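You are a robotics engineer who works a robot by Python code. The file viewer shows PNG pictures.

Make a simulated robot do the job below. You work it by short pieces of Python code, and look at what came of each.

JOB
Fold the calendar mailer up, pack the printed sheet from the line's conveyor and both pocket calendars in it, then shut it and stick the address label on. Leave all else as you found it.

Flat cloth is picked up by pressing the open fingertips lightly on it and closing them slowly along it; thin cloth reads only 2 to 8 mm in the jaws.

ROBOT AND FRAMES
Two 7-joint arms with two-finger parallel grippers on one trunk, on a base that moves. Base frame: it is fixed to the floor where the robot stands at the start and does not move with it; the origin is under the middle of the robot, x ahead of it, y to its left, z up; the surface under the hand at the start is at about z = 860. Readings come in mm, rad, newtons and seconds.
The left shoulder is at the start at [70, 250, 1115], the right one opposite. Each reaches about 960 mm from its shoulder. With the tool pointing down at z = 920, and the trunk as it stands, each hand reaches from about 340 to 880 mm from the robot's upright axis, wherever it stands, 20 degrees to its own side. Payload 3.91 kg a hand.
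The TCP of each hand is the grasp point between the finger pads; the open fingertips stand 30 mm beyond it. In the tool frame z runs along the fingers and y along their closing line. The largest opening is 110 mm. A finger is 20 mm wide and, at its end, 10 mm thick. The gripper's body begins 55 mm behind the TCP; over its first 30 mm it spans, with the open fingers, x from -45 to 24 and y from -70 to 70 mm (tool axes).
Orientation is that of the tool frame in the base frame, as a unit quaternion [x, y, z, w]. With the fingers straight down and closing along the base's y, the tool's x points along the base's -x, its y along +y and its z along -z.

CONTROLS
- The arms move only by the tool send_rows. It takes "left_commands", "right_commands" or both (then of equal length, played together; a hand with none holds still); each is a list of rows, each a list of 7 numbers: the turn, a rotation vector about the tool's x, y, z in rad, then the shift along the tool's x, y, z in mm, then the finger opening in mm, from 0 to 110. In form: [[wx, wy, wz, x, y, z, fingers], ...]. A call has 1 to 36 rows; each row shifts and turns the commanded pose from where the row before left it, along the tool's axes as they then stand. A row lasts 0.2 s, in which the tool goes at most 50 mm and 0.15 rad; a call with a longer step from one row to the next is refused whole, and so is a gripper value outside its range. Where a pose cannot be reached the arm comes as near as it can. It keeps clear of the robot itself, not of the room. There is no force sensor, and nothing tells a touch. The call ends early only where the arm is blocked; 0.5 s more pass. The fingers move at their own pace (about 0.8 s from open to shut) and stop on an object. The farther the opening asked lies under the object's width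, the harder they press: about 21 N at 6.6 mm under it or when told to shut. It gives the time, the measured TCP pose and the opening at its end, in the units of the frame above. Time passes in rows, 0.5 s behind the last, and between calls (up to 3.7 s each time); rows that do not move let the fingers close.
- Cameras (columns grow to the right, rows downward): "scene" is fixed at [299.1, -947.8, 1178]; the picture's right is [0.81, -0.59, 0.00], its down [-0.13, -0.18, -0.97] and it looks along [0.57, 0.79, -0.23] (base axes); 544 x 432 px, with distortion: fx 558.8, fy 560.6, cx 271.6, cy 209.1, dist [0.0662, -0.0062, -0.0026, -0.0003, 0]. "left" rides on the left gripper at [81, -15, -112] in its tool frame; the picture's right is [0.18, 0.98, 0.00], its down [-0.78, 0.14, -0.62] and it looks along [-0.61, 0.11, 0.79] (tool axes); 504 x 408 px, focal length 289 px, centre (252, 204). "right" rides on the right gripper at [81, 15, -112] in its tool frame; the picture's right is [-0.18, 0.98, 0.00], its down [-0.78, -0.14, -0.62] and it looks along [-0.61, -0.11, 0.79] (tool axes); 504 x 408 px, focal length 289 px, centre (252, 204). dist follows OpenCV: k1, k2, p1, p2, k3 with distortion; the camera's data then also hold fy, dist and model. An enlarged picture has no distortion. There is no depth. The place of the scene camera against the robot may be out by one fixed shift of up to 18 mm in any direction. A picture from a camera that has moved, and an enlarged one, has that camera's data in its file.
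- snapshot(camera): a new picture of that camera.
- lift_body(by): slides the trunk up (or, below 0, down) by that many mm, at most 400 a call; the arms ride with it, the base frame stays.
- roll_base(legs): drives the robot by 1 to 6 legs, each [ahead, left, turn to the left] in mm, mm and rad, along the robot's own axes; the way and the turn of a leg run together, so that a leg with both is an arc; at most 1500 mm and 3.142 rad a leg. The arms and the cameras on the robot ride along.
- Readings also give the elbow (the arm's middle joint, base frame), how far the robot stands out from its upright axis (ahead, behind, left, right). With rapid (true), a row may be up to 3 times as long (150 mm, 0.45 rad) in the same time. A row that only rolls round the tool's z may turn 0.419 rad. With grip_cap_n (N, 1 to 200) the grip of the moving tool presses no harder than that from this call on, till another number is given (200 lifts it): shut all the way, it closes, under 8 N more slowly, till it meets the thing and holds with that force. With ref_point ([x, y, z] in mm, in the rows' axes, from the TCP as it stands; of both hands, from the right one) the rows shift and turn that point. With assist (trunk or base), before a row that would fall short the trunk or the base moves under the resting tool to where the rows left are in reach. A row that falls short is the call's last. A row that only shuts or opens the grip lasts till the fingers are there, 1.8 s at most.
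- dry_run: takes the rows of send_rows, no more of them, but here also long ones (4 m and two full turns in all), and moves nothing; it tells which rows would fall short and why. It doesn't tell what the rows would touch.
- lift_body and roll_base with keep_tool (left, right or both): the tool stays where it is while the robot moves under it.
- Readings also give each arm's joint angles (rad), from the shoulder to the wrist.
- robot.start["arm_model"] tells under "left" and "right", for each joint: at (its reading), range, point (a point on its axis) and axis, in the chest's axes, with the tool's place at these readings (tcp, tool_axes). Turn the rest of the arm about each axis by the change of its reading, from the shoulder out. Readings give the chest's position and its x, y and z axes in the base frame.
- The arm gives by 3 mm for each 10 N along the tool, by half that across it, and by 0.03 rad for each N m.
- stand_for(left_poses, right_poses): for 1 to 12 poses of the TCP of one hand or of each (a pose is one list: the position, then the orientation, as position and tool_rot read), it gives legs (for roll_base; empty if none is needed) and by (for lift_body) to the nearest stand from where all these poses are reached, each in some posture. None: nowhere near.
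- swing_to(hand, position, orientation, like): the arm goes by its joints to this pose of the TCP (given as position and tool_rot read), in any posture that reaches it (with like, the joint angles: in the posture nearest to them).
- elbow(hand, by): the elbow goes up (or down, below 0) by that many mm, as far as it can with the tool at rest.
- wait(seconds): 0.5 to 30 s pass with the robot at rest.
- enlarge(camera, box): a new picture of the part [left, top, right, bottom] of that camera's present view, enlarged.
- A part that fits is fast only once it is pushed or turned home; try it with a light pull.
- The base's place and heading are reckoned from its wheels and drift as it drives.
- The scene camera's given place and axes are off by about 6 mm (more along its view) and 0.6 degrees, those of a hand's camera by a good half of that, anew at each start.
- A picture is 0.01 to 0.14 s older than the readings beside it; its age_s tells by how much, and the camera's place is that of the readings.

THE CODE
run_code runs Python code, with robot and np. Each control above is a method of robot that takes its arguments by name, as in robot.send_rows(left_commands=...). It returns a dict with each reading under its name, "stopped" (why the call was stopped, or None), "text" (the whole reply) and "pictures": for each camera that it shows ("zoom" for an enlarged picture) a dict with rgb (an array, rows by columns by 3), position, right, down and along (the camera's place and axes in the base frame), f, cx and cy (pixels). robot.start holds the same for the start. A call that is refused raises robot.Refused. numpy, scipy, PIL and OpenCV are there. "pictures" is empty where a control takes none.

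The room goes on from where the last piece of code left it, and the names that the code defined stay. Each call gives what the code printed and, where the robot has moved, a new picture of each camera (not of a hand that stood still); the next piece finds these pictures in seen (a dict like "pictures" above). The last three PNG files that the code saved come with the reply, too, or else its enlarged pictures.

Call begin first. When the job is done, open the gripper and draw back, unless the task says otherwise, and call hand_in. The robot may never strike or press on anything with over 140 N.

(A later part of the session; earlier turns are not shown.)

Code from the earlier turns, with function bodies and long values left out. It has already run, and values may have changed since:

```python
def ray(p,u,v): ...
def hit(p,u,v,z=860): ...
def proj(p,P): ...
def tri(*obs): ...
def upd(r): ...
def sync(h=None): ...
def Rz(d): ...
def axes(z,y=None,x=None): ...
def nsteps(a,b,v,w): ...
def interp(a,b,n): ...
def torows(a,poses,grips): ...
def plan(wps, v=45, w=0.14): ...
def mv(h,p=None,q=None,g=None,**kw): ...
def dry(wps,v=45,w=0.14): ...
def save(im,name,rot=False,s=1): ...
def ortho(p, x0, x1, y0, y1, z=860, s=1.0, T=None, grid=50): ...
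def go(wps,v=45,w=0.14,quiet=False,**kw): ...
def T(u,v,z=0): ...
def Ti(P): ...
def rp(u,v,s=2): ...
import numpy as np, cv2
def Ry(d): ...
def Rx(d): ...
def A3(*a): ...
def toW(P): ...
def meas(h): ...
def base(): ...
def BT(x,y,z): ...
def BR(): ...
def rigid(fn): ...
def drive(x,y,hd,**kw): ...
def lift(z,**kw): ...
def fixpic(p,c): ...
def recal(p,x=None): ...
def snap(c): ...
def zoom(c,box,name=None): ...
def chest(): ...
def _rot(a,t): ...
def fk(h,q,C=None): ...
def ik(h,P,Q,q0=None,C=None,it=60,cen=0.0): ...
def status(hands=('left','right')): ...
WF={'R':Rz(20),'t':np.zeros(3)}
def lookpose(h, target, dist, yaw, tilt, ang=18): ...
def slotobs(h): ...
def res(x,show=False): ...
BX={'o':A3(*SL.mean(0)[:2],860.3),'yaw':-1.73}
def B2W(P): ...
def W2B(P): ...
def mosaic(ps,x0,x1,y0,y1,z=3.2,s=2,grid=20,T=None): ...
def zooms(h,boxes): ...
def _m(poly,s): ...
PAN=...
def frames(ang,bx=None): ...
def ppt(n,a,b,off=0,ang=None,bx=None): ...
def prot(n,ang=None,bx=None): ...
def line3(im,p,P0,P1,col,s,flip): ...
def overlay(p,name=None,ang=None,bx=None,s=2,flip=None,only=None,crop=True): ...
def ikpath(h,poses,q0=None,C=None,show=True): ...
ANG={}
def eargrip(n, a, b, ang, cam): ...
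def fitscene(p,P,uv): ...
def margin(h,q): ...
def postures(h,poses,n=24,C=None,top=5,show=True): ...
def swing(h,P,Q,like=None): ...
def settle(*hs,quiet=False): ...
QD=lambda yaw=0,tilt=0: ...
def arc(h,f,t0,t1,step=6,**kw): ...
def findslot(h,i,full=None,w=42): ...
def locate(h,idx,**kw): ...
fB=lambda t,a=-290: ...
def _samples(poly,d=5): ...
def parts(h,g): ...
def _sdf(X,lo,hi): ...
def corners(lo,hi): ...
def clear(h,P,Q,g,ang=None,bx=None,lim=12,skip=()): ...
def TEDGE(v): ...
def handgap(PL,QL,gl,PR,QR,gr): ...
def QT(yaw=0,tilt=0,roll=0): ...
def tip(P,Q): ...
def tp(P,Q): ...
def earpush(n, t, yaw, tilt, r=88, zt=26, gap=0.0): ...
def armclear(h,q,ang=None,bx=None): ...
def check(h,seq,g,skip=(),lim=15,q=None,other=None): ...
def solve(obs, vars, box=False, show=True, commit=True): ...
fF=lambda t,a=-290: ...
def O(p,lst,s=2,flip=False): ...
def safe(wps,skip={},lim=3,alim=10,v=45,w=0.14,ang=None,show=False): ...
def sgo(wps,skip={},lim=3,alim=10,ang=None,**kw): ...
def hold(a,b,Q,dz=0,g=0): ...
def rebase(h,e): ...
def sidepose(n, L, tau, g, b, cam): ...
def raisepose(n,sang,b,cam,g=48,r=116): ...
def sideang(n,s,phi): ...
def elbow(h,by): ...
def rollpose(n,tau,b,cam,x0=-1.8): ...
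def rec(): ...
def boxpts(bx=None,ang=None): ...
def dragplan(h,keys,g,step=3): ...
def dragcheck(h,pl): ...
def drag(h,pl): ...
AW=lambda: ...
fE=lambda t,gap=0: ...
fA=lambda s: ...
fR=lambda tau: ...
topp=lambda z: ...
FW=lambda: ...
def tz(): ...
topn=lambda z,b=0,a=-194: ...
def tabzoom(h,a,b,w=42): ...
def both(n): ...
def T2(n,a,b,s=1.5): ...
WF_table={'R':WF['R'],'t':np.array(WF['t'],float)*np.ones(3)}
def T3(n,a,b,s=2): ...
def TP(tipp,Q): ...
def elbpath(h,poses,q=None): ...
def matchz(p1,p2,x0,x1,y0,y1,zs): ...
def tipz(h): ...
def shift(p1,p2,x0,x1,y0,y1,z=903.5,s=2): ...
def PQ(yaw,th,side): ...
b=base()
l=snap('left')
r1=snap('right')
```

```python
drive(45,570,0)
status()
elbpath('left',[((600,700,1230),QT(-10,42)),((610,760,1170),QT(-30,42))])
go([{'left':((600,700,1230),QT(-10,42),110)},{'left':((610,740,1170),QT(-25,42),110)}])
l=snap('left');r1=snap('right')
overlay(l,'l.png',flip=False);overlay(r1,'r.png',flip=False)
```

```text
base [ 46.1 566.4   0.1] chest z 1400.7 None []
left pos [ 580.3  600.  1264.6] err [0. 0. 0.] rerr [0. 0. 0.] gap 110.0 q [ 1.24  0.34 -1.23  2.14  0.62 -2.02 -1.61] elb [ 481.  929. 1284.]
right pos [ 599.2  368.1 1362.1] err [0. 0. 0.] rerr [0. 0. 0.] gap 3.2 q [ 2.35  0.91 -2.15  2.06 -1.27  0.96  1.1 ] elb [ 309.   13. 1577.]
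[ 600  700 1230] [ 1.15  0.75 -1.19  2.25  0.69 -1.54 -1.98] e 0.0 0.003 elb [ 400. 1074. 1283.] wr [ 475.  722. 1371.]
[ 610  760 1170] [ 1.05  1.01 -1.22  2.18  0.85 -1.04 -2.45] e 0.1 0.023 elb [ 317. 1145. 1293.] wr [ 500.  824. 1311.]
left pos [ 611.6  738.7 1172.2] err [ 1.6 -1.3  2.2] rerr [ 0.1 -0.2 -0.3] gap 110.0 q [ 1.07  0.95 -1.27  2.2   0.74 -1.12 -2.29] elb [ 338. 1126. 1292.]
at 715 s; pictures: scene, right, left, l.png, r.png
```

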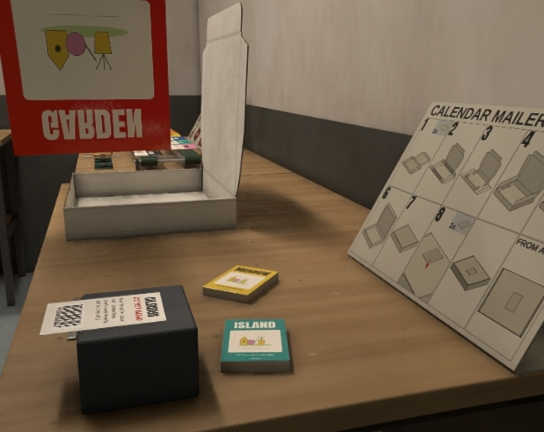

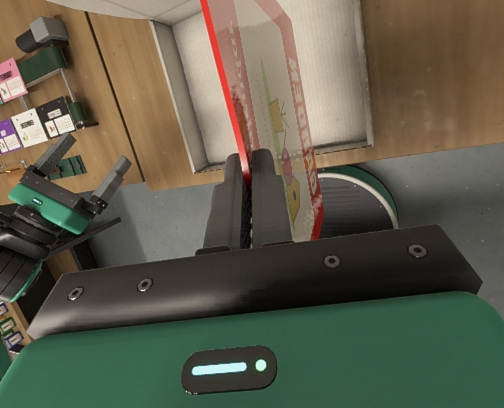

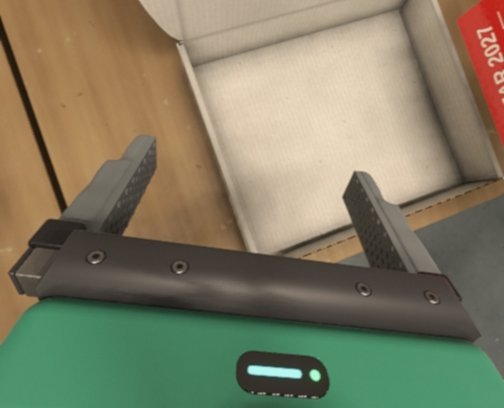

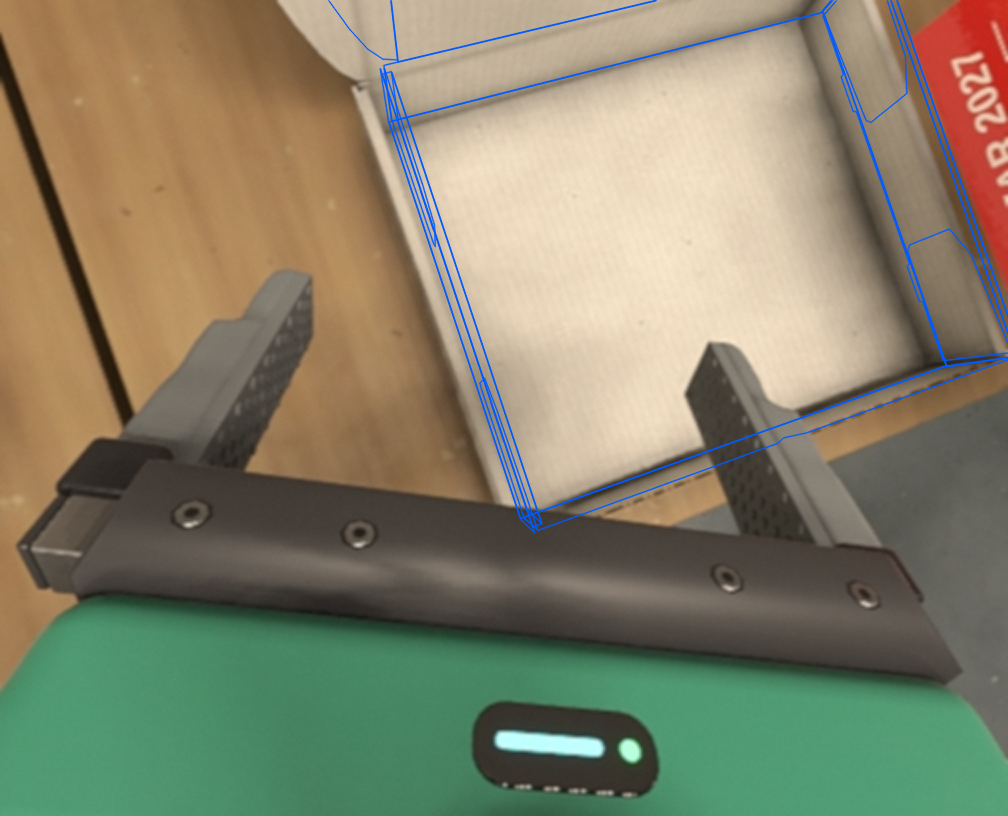

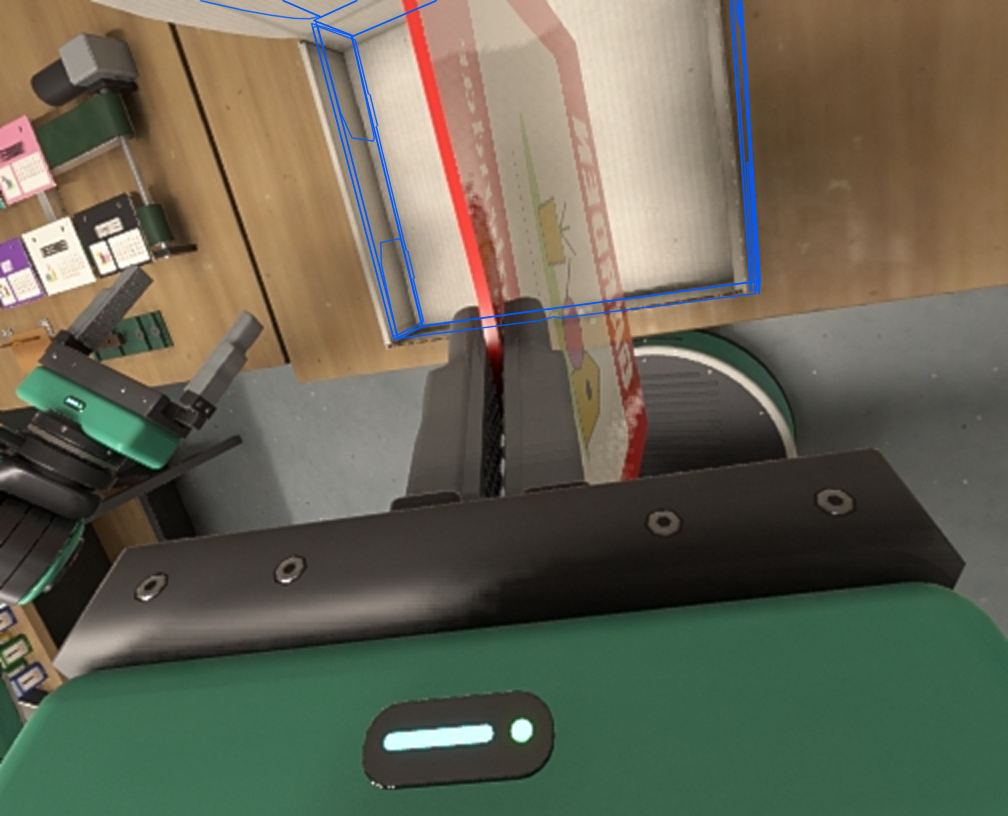

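```python
from scipy.optimize import least_squares
def fitbox(obs,setit=True):
    # obs: (pic,a,b,dz,u2,v2)
    def res(x):
        R=Rz(x[2]);out=[]
        for p,a,b,dz,u,v in obs:
            Wp=R.apply([a,b,0])+[x[0],x[1],860.3+dz]
            h=hit(p,u/2,v/2,Wp[2]);out+=list((h-Wp)[:2])
        return np.array(out)
    s=least_squares(res,[BX['o'][0],BX['o'][1],BX['yaw']])
    print(np.round(s.x,1),np.round(s.fun.reshape(-1,2),1).tolist())
    if setit: BX['o']=np.array([s.x[0],s.x[1],860.3]);BX['yaw']=s.x[2]
print(B2W(np.array([100.,0,0])),B2W(np.array([0.,100,0])))
fitbox([(l,200,-166,66,353,90),(l,-190,-163.5,3,803,20),(l,-190,163.5,3,924,357),(l,190,-163.5,3,389,134),
        (r1,200,-166,66,300,42),(r1,200,166,66,387,345),(r1,-200,166,66,746,292)])
overlay(l,'l.png',flip=False)
s=snap('scene');save(s,'s.png',s=2)
```

```text
[698.255 619.985 860.3  ] [600.015 518.255 860.3  ]
[697.6 533.6  92.6] [[-2.2, 3.2], [-4.3, -4.1], [9.3, 1.6], [-1.2, -6.5], [-3.1, 1.5], [1.8, 2.1], [-0.3, 2.2]]
at 717 s; pictures: l.png, s.png
```

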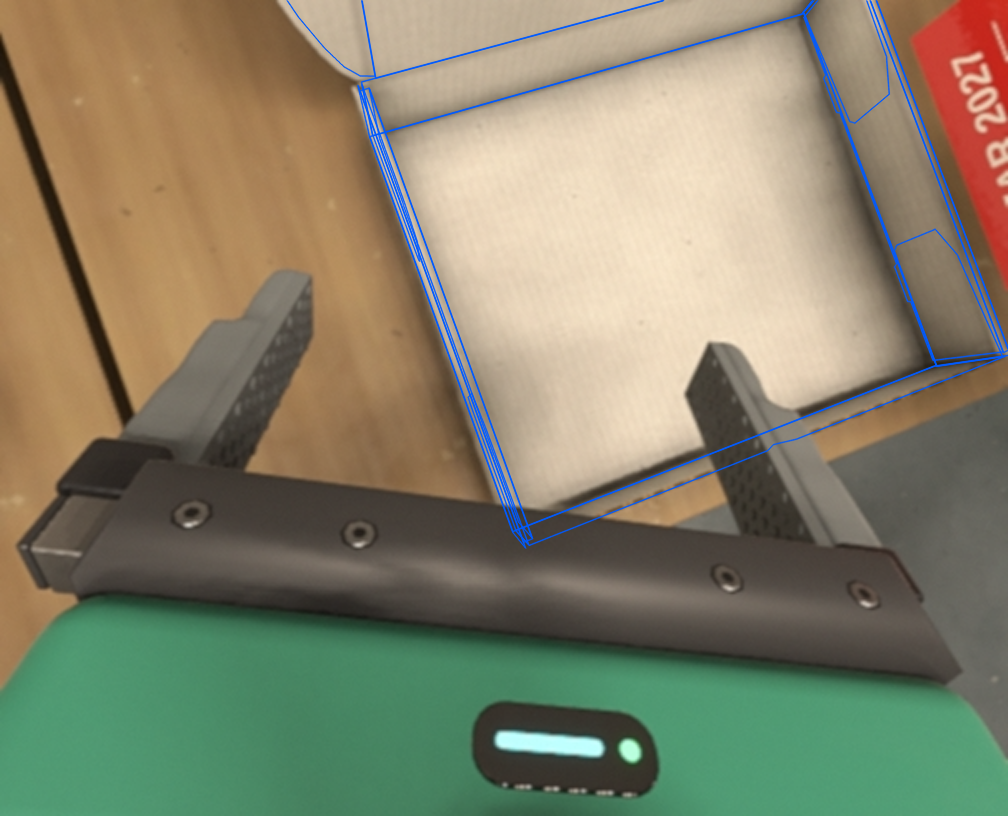

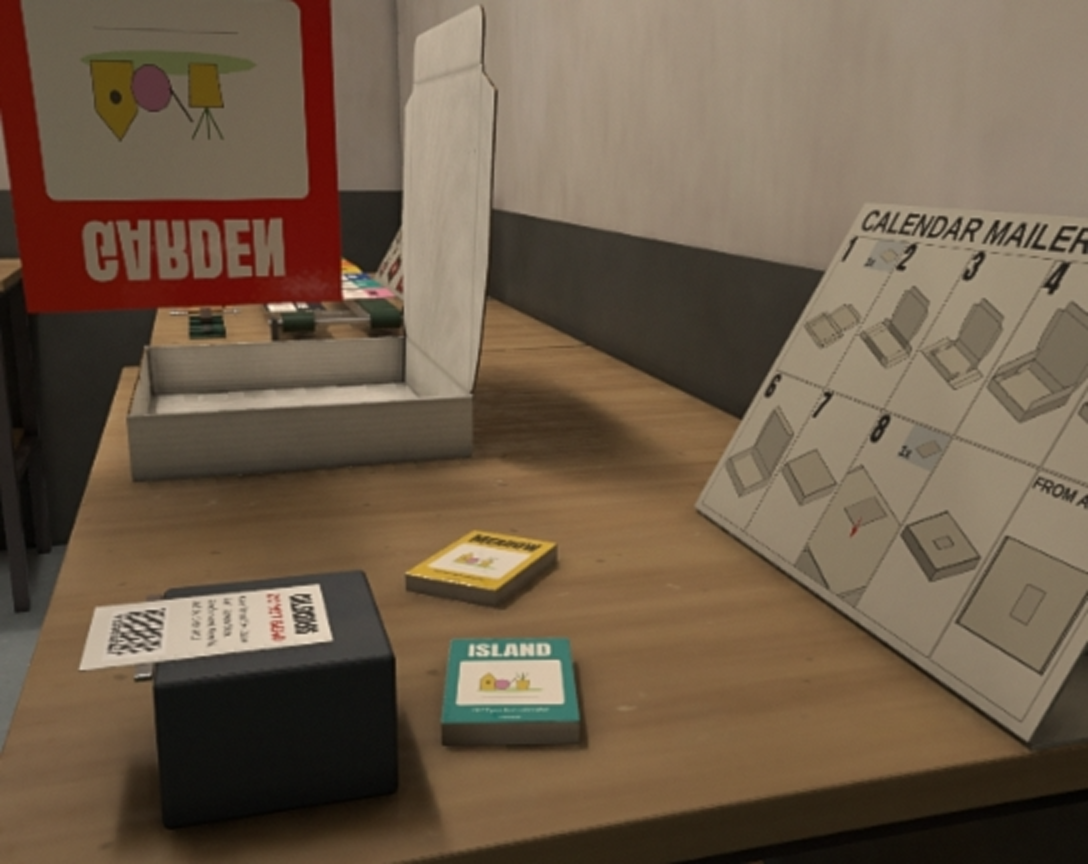

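```python
from scipy.optimize import minimize
def shape(h,th=None,L=323.,c=113.,N=20):
    ds=L/N
    def zs(t): return np.r_[0,np.cumsum(np.sin(t))*ds]   # from the free end up to the fingertips
    def E(x):
        t=x[1:];z=x[0]+zs(t)
        d=np.diff(t)
        e=0.5*c**3*(d@d)/ds+ds*(z[:-1]+z[1:]).sum()/2
        if th is not None: e+=0.5*c**3*(np.radians(th)-t[-1])**2/(ds/2)
        return e/1e4
    x0=np.r_[0,np.linspace(0.2,1.0,N)*np.arcsin(min(h/L,0.99))*1.2]
    s=minimize(E,x0,method='SLSQP',constraints=[{'type':'eq','fun':lambda x:(x[0]+zs(x[1:])[-1]-h)/100},{'type':'ineq','fun':lambda x:(x[0]+zs(x[1:]))/100}],options={'maxiter':500})
    t=s.x[1:]
    return round(float(np.cos(t).sum()*ds),1),round(float(np.degrees(t[-1])),1),round(float(np.degrees(t[0])),1)
for h,th in [(320,80),(310,75),(300,72),(280,70),(250,65),(220,60),(180,55),(140,50),(100,45),(70,45),(45,45),(30,45)]:
    print(h,shape(h),th,shape(h,th))
```

```text
320 (38.8, 87.7, 77.2) 80 (43.1, 80.8, 79.7)
310 (80.0, 85.1, 63.3) 75 (87.1, 76.0, 66.3)
300 (105.5, 83.3, 54.4) 72 (113.9, 73.1, 57.7)
280 (141.6, 80.6, 41.2) 70 (150.1, 71.0, 44.2)
250 (179.3, 77.0, 26.3) 65 (189.3, 66.1, 29.7)
220 (206.7, 73.7, 14.1) 60 (218.3, 61.3, 18.2)
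180 (233.5, 69.3, 0.4) 55 (245.9, 56.3, 4.8)
140 (265.3, 59.1, 0.0) 50 (270.3, 51.0, 0.0)
100 (291.4, 46.7, 0.0) 45 (292.0, 45.2, 0.0)
70 (306.3, 35.9, 0.0) 45 (303.7, 43.7, 0.0)
45 (315.4, 25.8, 0.0) 45 (311.6, 41.7, 0.0)
30 (319.2, 19.1, -0.0) 45 (315.7, 39.5, -0.0)
at 717 s; pictures: none, as the robot has not moved
```

```python
def SQ(th,yaw=72.1): return Rz(FW())*PQ(yaw,th,-1)
def SP(a,b,h,th,yaw=72.1):
    Q=SQ(th,yaw)
    # fingertip line position (a,h) ; TCP's b = b
    d=Rz(FW()).apply([0,np.cos(np.radians(th)),-np.sin(np.radians(th))])
    return B2W(np.array([a,b,3.+h]))-28*d,Q
elbpath('right',[SP(-50,10,450,72),SP(60,5,430,75),SP(150,0,420,78),SP(140,0,320,78),SP(30,0,280,70),SP(-85,0,140,52),SP(-125,0,60,50)])
go([{'left':((620,860,1130),QT(-55,48),110)}])
go([{'right':(*SP(-50,10,450,72),0),'v':12},{'right':(*SP(80,5,425,76),0),'v':10}])
robot.wait(seconds=2)
l=snap('left');r1=snap('right');s=snap('scene')
overlay(l,'l.png',flip=False);overlay(r1,'r.png',flip=False)
```

```text
[ 690.  475. 1340.] [ 2.15  0.54 -2.09  1.71 -1.19  0.9   1.03] e 0.0 0.0 elb [ 419.  125. 1590.] wr [ 634.  416. 1512.]
[ 690.  586. 1320.] [ 2.11  0.26 -2.08  1.59 -1.21  0.89  1.19] e 0.0 0.0 elb [ 458.  228. 1599.] wr [ 634.  537. 1495.]
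[ 691.  678. 1311.] [ 2.08  0.03 -2.06  1.4  -1.19  0.94  1.24] e 0.0 0.0 elb [ 473.  320. 1591.] wr [ 634.  638. 1488.]
[ 692.  668. 1211.] [ 1.97  0.01 -2.17  1.44 -1.31  0.79  1.33] e 0.1 0.009 elb [ 491.  327. 1551.] wr [ 635.  628. 1388.]
[ 697.  554. 1170.] [ 1.93  0.29 -2.26  1.64 -1.41  0.57  1.28] e 0.0 0.0 elb [ 485.  214. 1531.] wr [ 641.  490. 1340.]
[ 702.  431. 1025.] [ 1.48  0.66 -2.07  1.54 -1.19  0.33  0.6 ] e 0.2 0.019 elb [ 442.   82. 1365.] wr [ 649.  318. 1168.]
[704. 391. 945.] [ 1.19  0.7  -1.85  1.36 -1.04  0.39  0.23] e 0.0 0.0 elb [ 412.   71. 1283.] wr [ 651.  272. 1083.]
NOTE left hand out of reach, approached as far as the arm can row 3 (row 3: joint 7 at its end (1 is at the shoulder); short by 8.0 mm and 0.035 rad)
STOPPED None
left pos [ 618.5  820.7 1143.5] err [ -1.5 -39.3  13.5] rerr [1.1 1.7 9.2] gap 110.0 q [ 1.37  1.21 -1.69  2.05  1.26 -0.53 -3.  ] elb [ 272. 1182. 1365.]
Traceback (most recent call last):
  File "code138", line 8, in <module>
    go([{'left':((620,860,1130),QT(-55,48),110)}])
    ~~^^^^^^^^^^^^^^^^^^^^^^^^^^^^^^^^^^^^^^^^^^^^
  File "code11", line 14, in go
    raise RuntimeError('stopped')
RuntimeError: stopped
at 719 s; pictures: scene, left
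```

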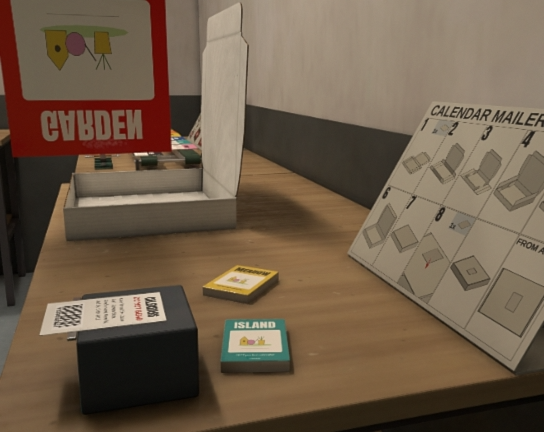

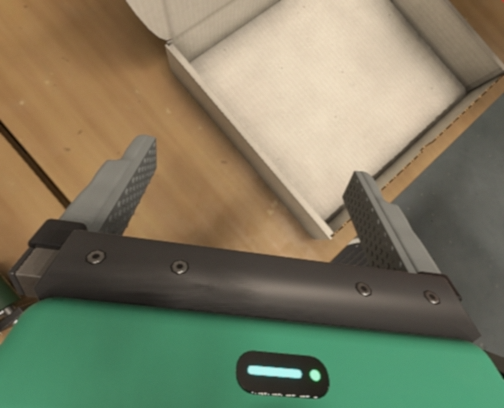

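```python
go([{'left':((620,850,1140),QT(-36,48),110),'v':20}])
go([{'right':(*SP(-50,10,450,72),0),'v':12},{'right':(*SP(80,5,425,76),0),'v':10}])
robot.wait(seconds=2)
l=snap('left');r1=snap('right');s=snap('scene')
overlay(l,'l.png',flip=False);overlay(r1,'r.png',flip=False)
```

```text
left pos [ 619.3  850.6 1139.5] err [-0.7  0.6 -0.5] rerr [ 0.  -0.2  0.2] gap 110.0 q [ 1.3   1.26 -1.64  2.09  0.97 -0.52 -2.68] elb [ 251. 1189. 1362.]
right pos [ 689.5  605.4 1314.4] err [ 0.2 -1.1 -1.1] rerr [0.2 0.1 0.2] gap 3.2 q [ 2.12  0.23 -2.07  1.58 -1.22  0.9   1.22] elb [ 460.  240. 1599.]
at 731 s; pictures: scene, right, left, l.png, r.png
```

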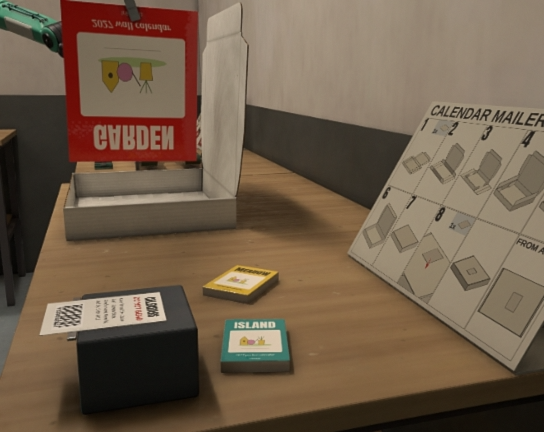

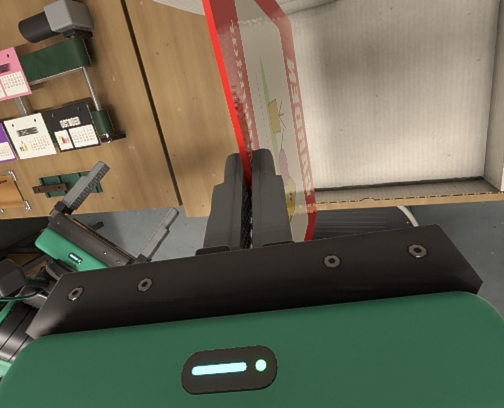

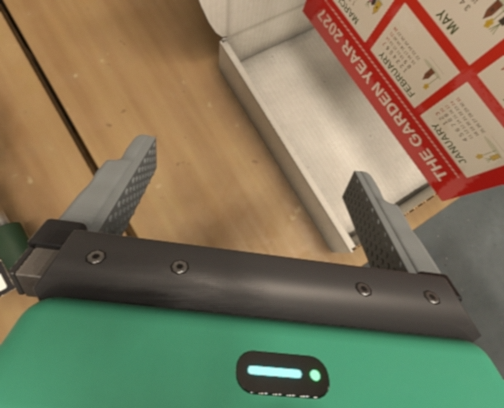

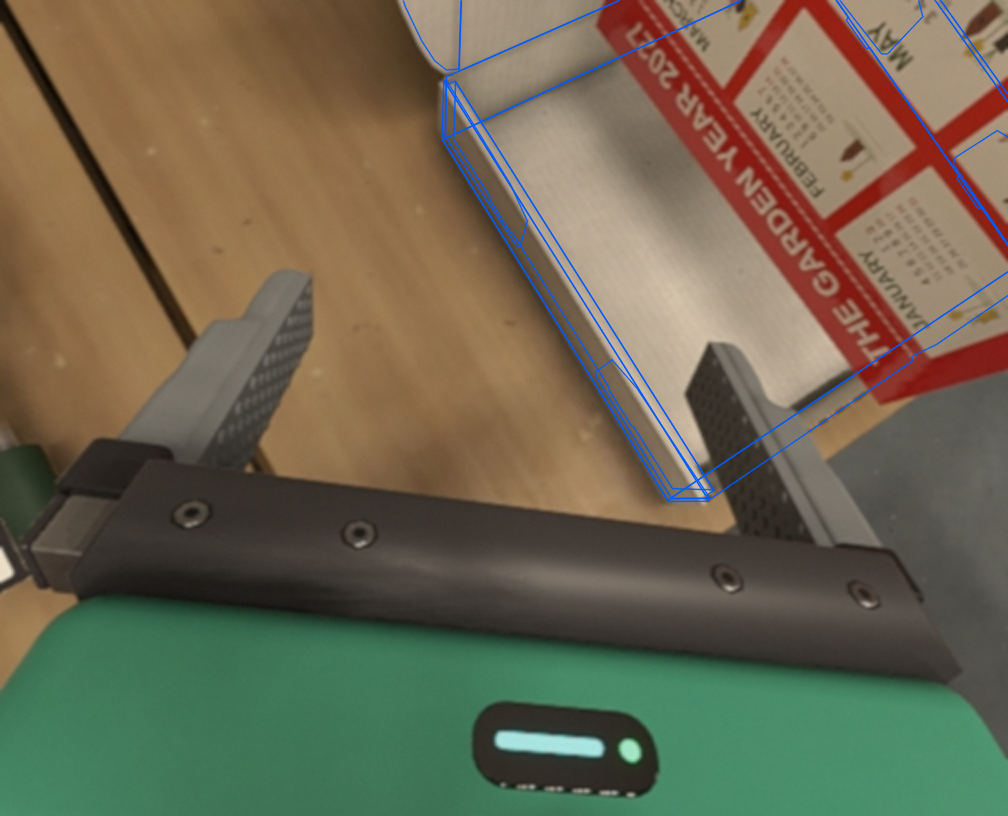

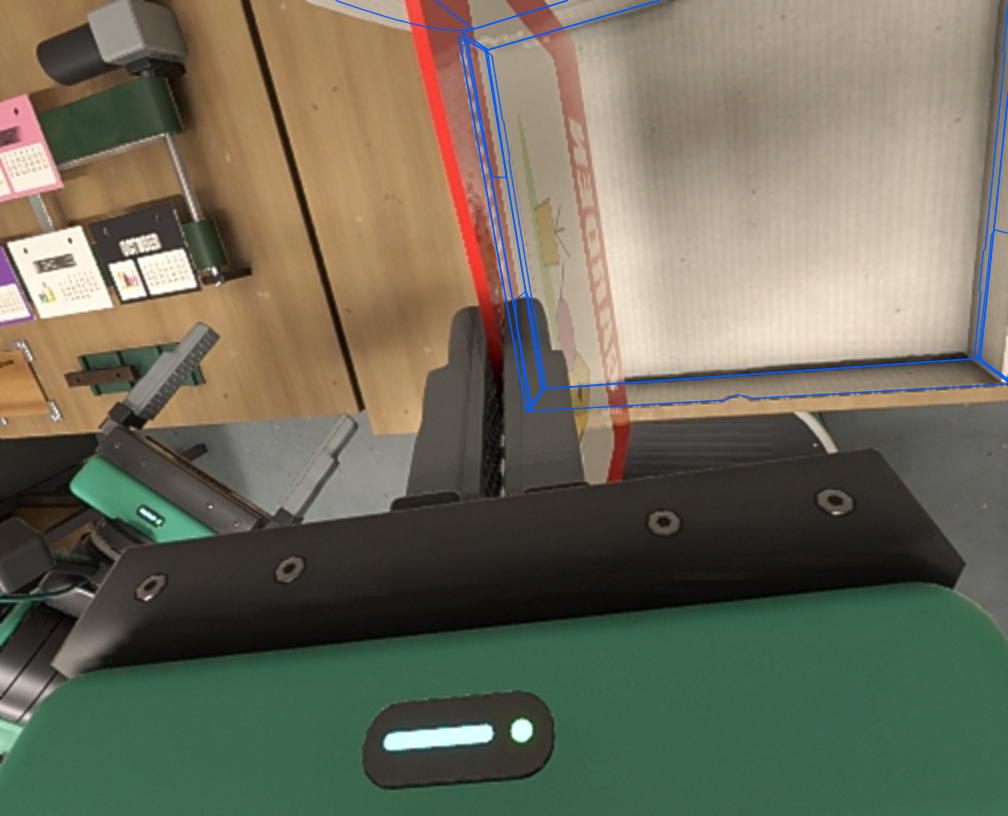

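```python
for a,b_ in [((597,24),(570,37)),((881,405),(630,422))]:
    X,e=tri((l,a[0]/2,a[1]/2),(r1,b_[0]/2,b_[1]/2));print(np.round(W2B(X),1),e)
print(np.round(W2B(tipz('right')),1))
```

```text
[ 103.3 -136.1  100.6] [0.7, 0.7]
[ 91.  164.6 108.6] [0.7, 0.7]
[ 79.2  -4.3 426.4]
at 731 s; pictures: none, as the robot has not moved
```

```python
DY=-1.5
def SQ(th,yaw=70.6): return Rz(FW()+DY)*PQ(yaw,th,-1)
def SP(a,b,h,th,yaw=70.6):
    Q=SQ(th,yaw)
    d=Rz(FW()).apply([0,np.cos(np.radians(th)),-np.sin(np.radians(th))])
    return B2W(np.array([a,b,3.+h]))-28*d,Q
go([{'right':(*SP(150,0,415,76),0),'v':6},{'right':(*SP(150,0,405,76),0),'v':3}])
robot.wait(seconds=2)
l=snap('left');r1=snap('right')
save(l,'l.png',s=2);save(r1,'r.png',s=2)
```

```text
right pos [ 690.5  675.2 1294.6] err [-0.7 -1.5 -0.9] rerr [-0.  -0.1  0.2] gap 3.2 q [ 2.08  0.06 -2.07  1.47 -1.26  0.88  1.34] elb [ 474.  310. 1589.]
at 739 s; pictures: scene, right, l.png, r.png
```

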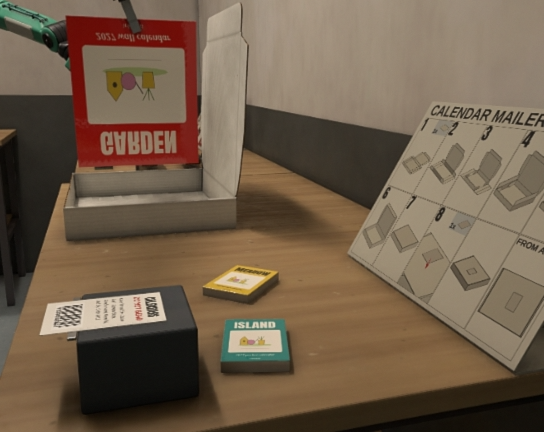

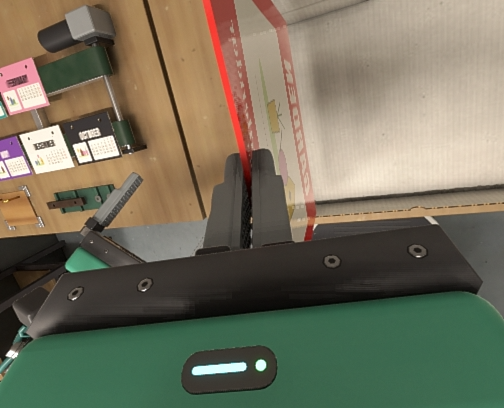

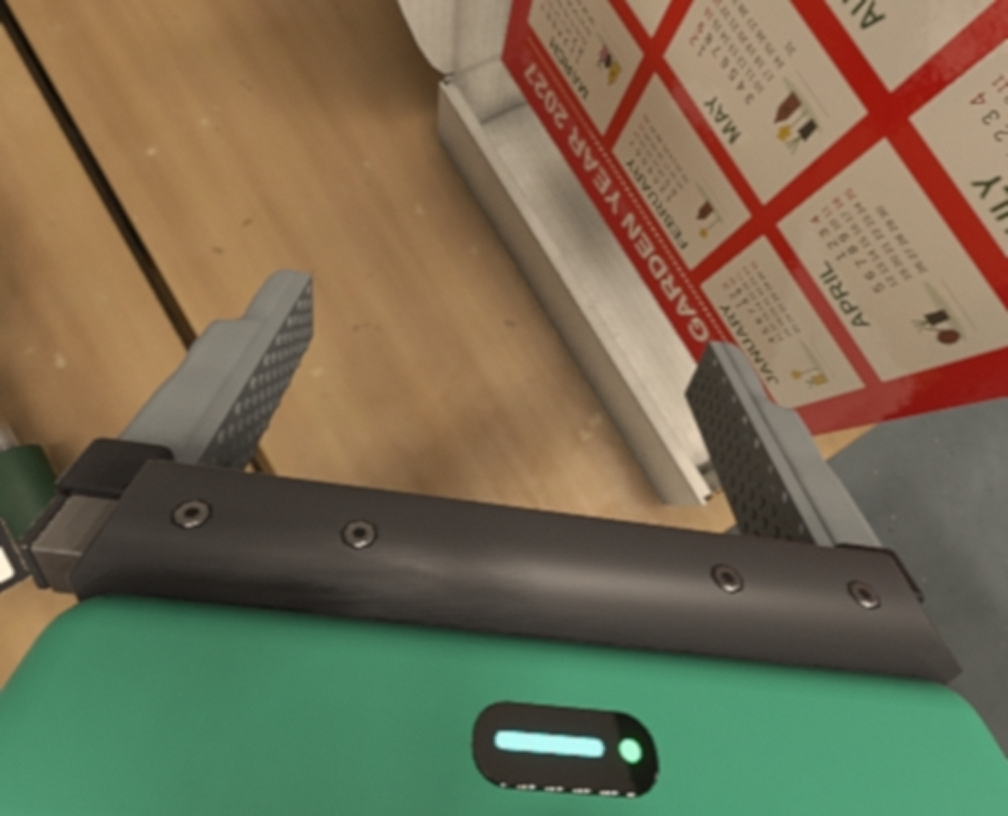

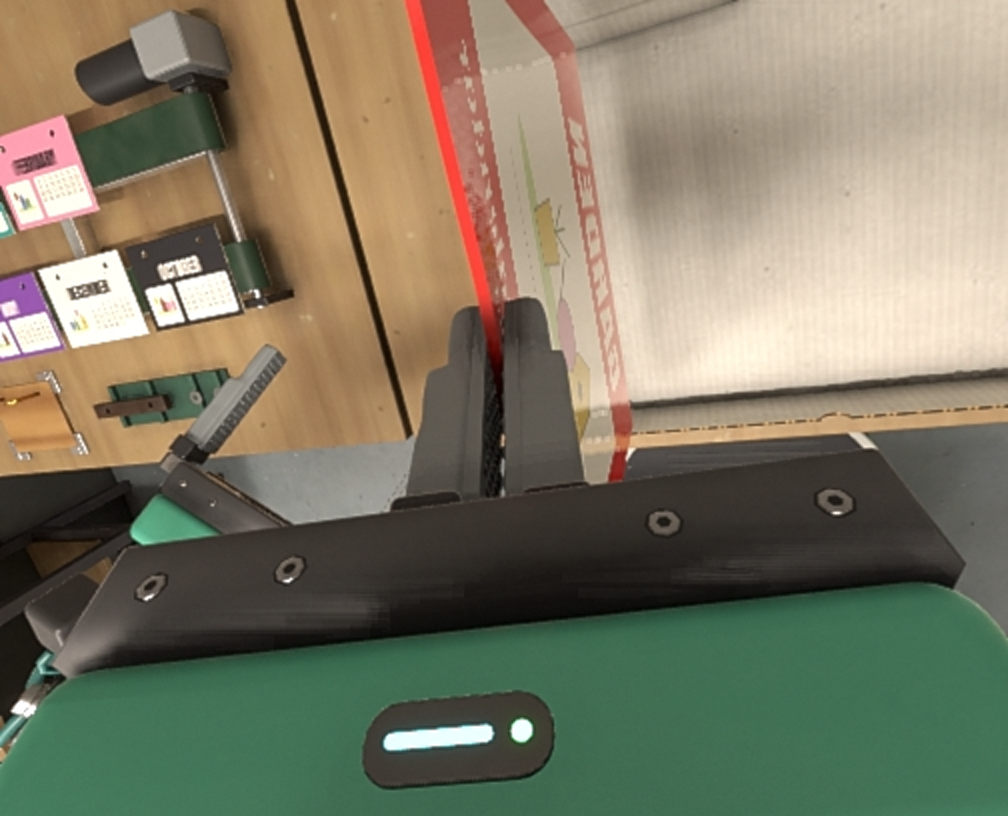

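```python
X,e=tri((l,502/2,56/2),(r1,571/2,38/2));print(np.round(W2B(X),1),e)
print(np.round(W2B(hit(r1,633/2,422/2,X[2]+1)),1))
print('front wall top',np.round(W2B(hit(r1,700/2,430/2,926)),1),np.round(W2B(hit(r1,990/2,407/2,926)),1))
go([{'right':(*SP(153,0,335,76),0),'v':6}])
l=snap('left');r1=snap('right')
save(np.hstack([l['rgb'],r1['rgb']]),'a.png',s=1.5)
```

```text
[ 165.4 -151.3   87.6] [0.8, 0.8]
[161.2 146.3  88.6]
front wall top [107.7 167.9  65.7] [-101.3  166.4   65.7]
right pos [ 692.1  676.8 1224.6] err [ 1.1 -2.8 -0.9] rerr [-0.  -0.1  0.2] gap 3.2 q [ 2.01  0.02 -2.16  1.48 -1.35  0.77  1.42] elb [ 487.  326. 1560.]
at 742 s; pictures: scene, right, a.png
```

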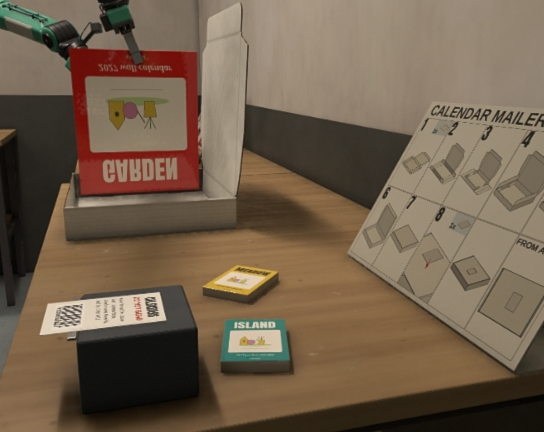

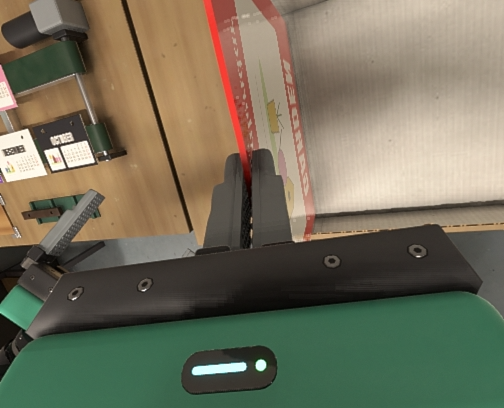

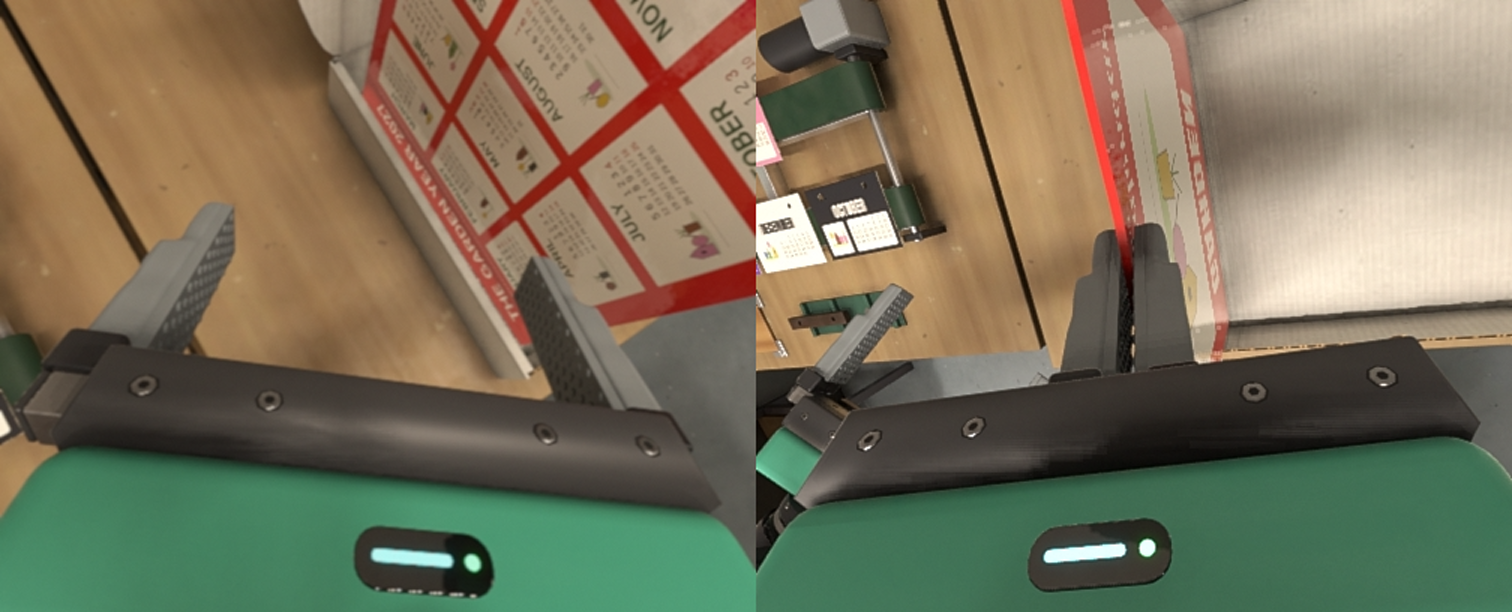

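```python
path=[(165,332,76),(162,321,77),(140,317,77),(97,307,75),(68,297,72),(33,278,70),(-6,248,65),(-35,219,60)]
go([{'right':(*SP(a,2,h,th),0),'v':6,'w':0.03} for a,h,th in path])
l=snap('left');r1=snap('right')
overlay(l,'l.png',flip=False);overlay(r1,'r.png',flip=False)
```

```text
right pos [ 698.6  481.8 1107.2] err [ 0.7 -2.8  0.7] rerr [-0.1 -0.1  0.1] gap 3.2 q [ 1.75  0.55 -2.2   1.7  -1.63  0.42  1.28] elb [ 464.  121. 1455.]
at 753 s; pictures: scene, right, l.png, r.png
```

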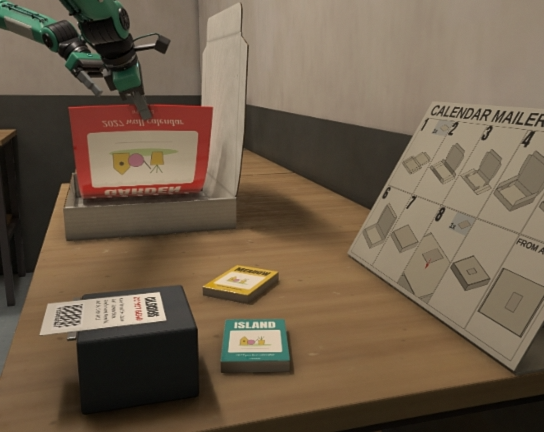

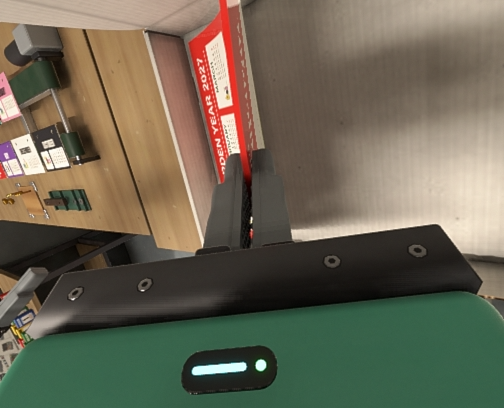

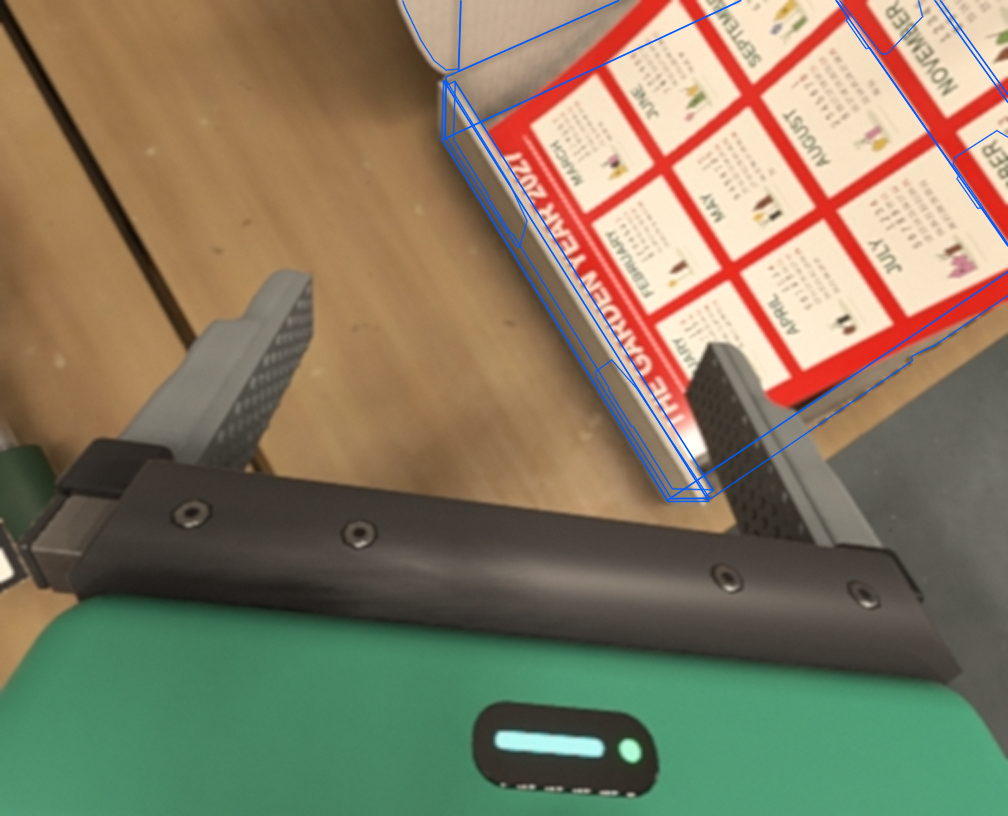

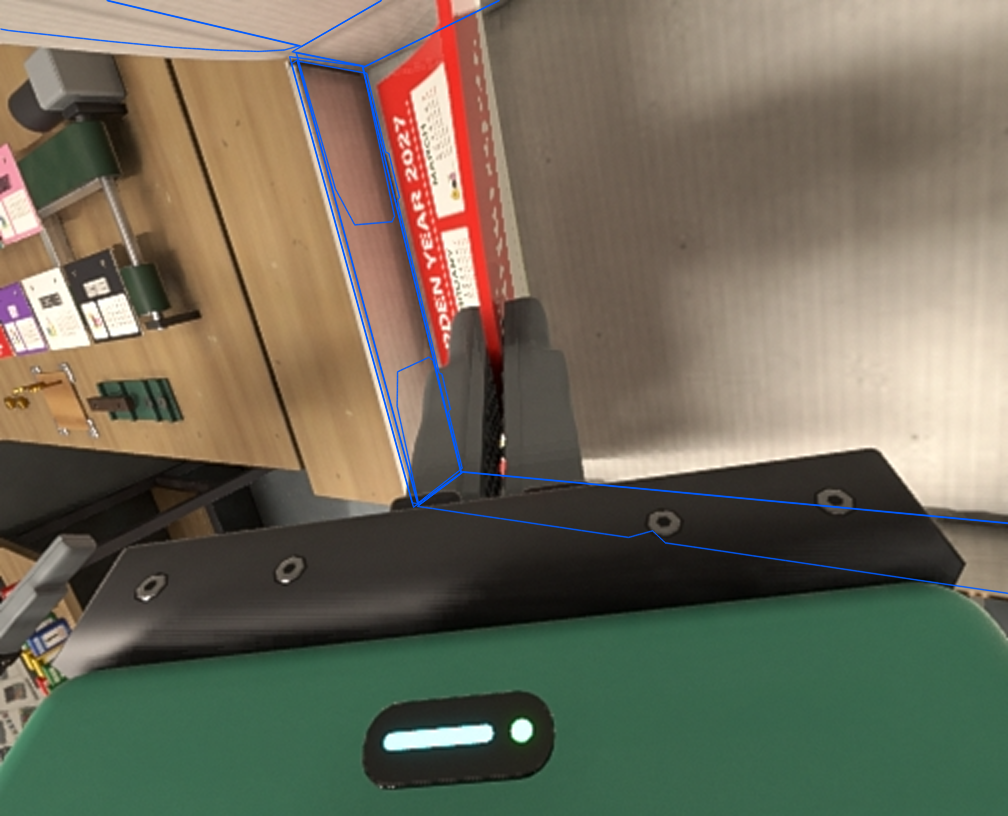

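```python
path=[(-62,180,56),(-86,140,53),(-108,100,51),(-120,70,50)]
sgo([{'right':(*SP(a,2,h,th),0),'v':6,'w':0.03} for a,h,th in path])
go([{'left':((640,640,1150),QT(-30,40),110),'v':25}])
l=snap('left');r1=snap('right')
overlay(l,'l.png',flip=False);overlay(r1,'r.png',flip=False)
```

```text
right pos [703.3 393.4 954.4] err [ 1.5 -2.3 -0.3] rerr [ 0.1 -0.1 -0.1] gap 3.2 q [ 1.22  0.73 -1.86  1.44 -1.19  0.33  0.4 ] elb [ 409.   62. 1290.]
left pos [ 639.2  640.1 1149.6] err [-0.8  0.1 -0.4] rerr [ 0.1 -0.4  0.1] gap 110.0 q [ 1.32  0.7  -1.57  2.04  0.75 -1.07 -2.15] elb [ 425. 1054. 1323.]
at 763 s; pictures: scene, right, left, l.png, r.png
```

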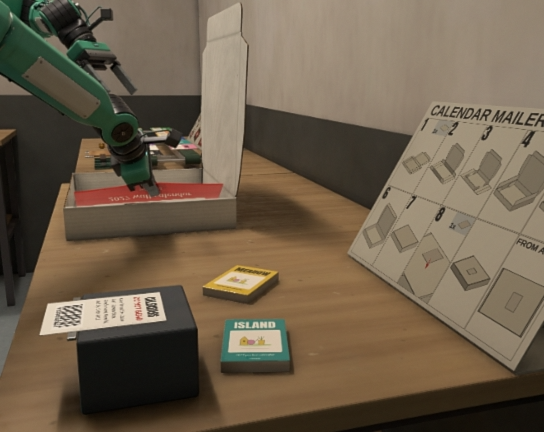

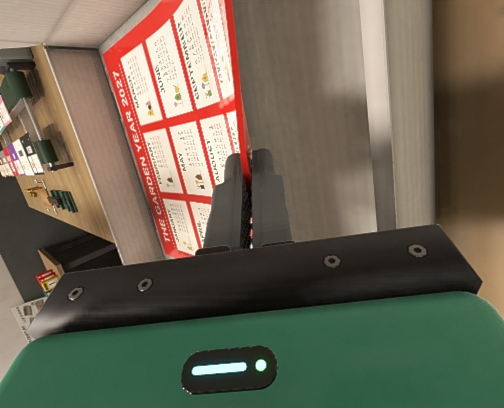

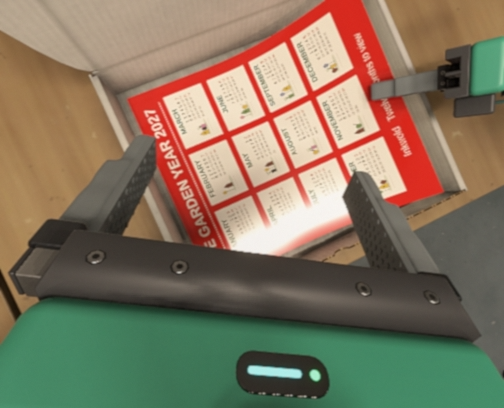

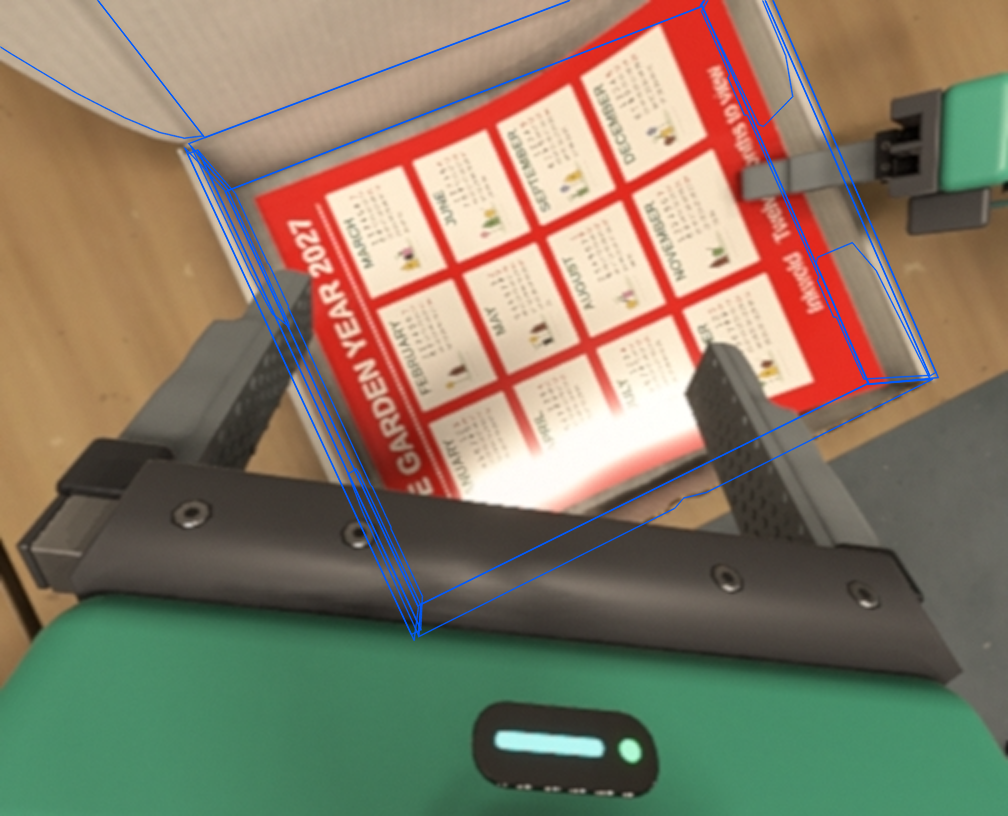

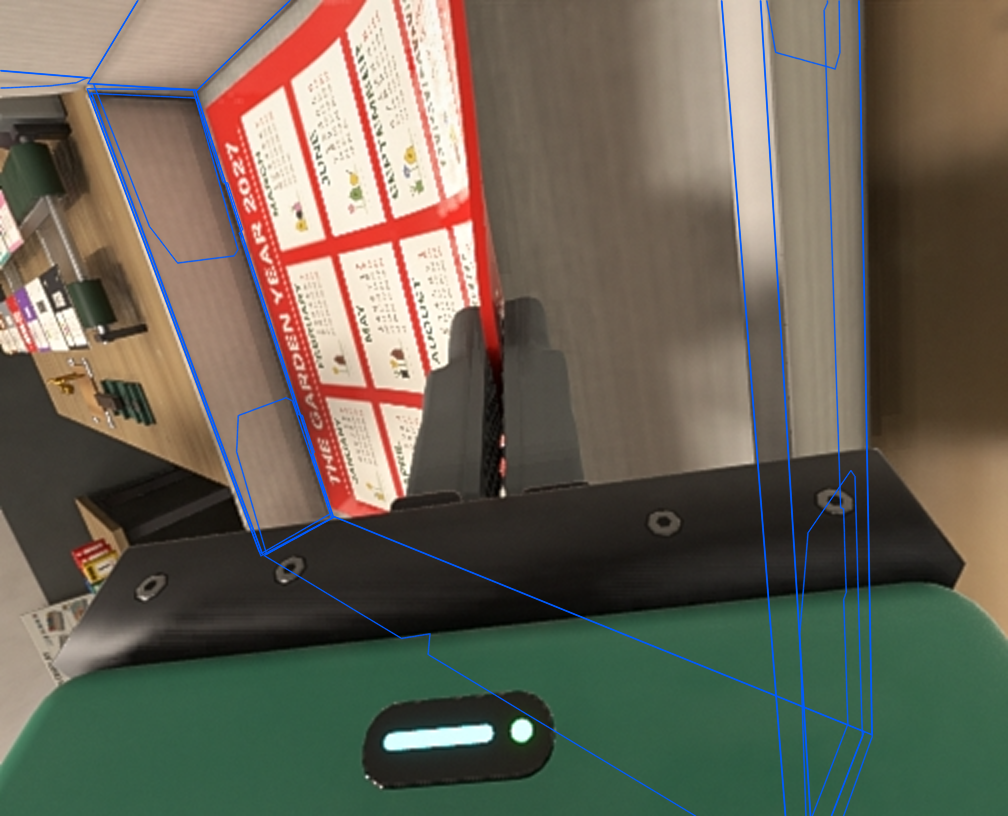

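```python
P,Qs=SP(-129,2,45,52)
sgo([{'right':(P,Qs,0),'v':5}])
d=Qs.apply([0,0,1.])
sgo([{'right':(P,Qs,22),'n':3}])
la=snap('left')
sgo([{'right':(P-45*d,Qs,26),'v':5},{'right':(P-70*d+[0,0,40],Qs,30),'v':15}])
l=snap('left');save(la,'a.png');overlay(l,'l.png',flip=False)
```

```text
right pos [703.7 384.  929. ] err [ 1.5 -3.4 -1.4] rerr [ 0.2 -0.2  0.4] gap 3.2 q [ 1.19  0.71 -1.86  1.39 -1.2   0.33  0.38] elb [ 409.   67. 1278.]
right pos [703.1 385.3 929.7] err [ 1.  -2.1 -0.7] rerr [ 0.2 -0.1  0.3] gap 22.1 q [ 1.19  0.71 -1.86  1.39 -1.2   0.33  0.38] elb [ 409.   67. 1278.]
right pos [ 681.5  342.9 1022.3] err [ 1.9 -3.5 -0.1] rerr [0.1 0.  0.3] gap 30.1 q [ 1.39  0.9  -1.94  1.63 -1.24  0.39  0.5 ] elb [ 376.   13. 1346.]
at 769 s; pictures: scene, right, a.png, l.png
```

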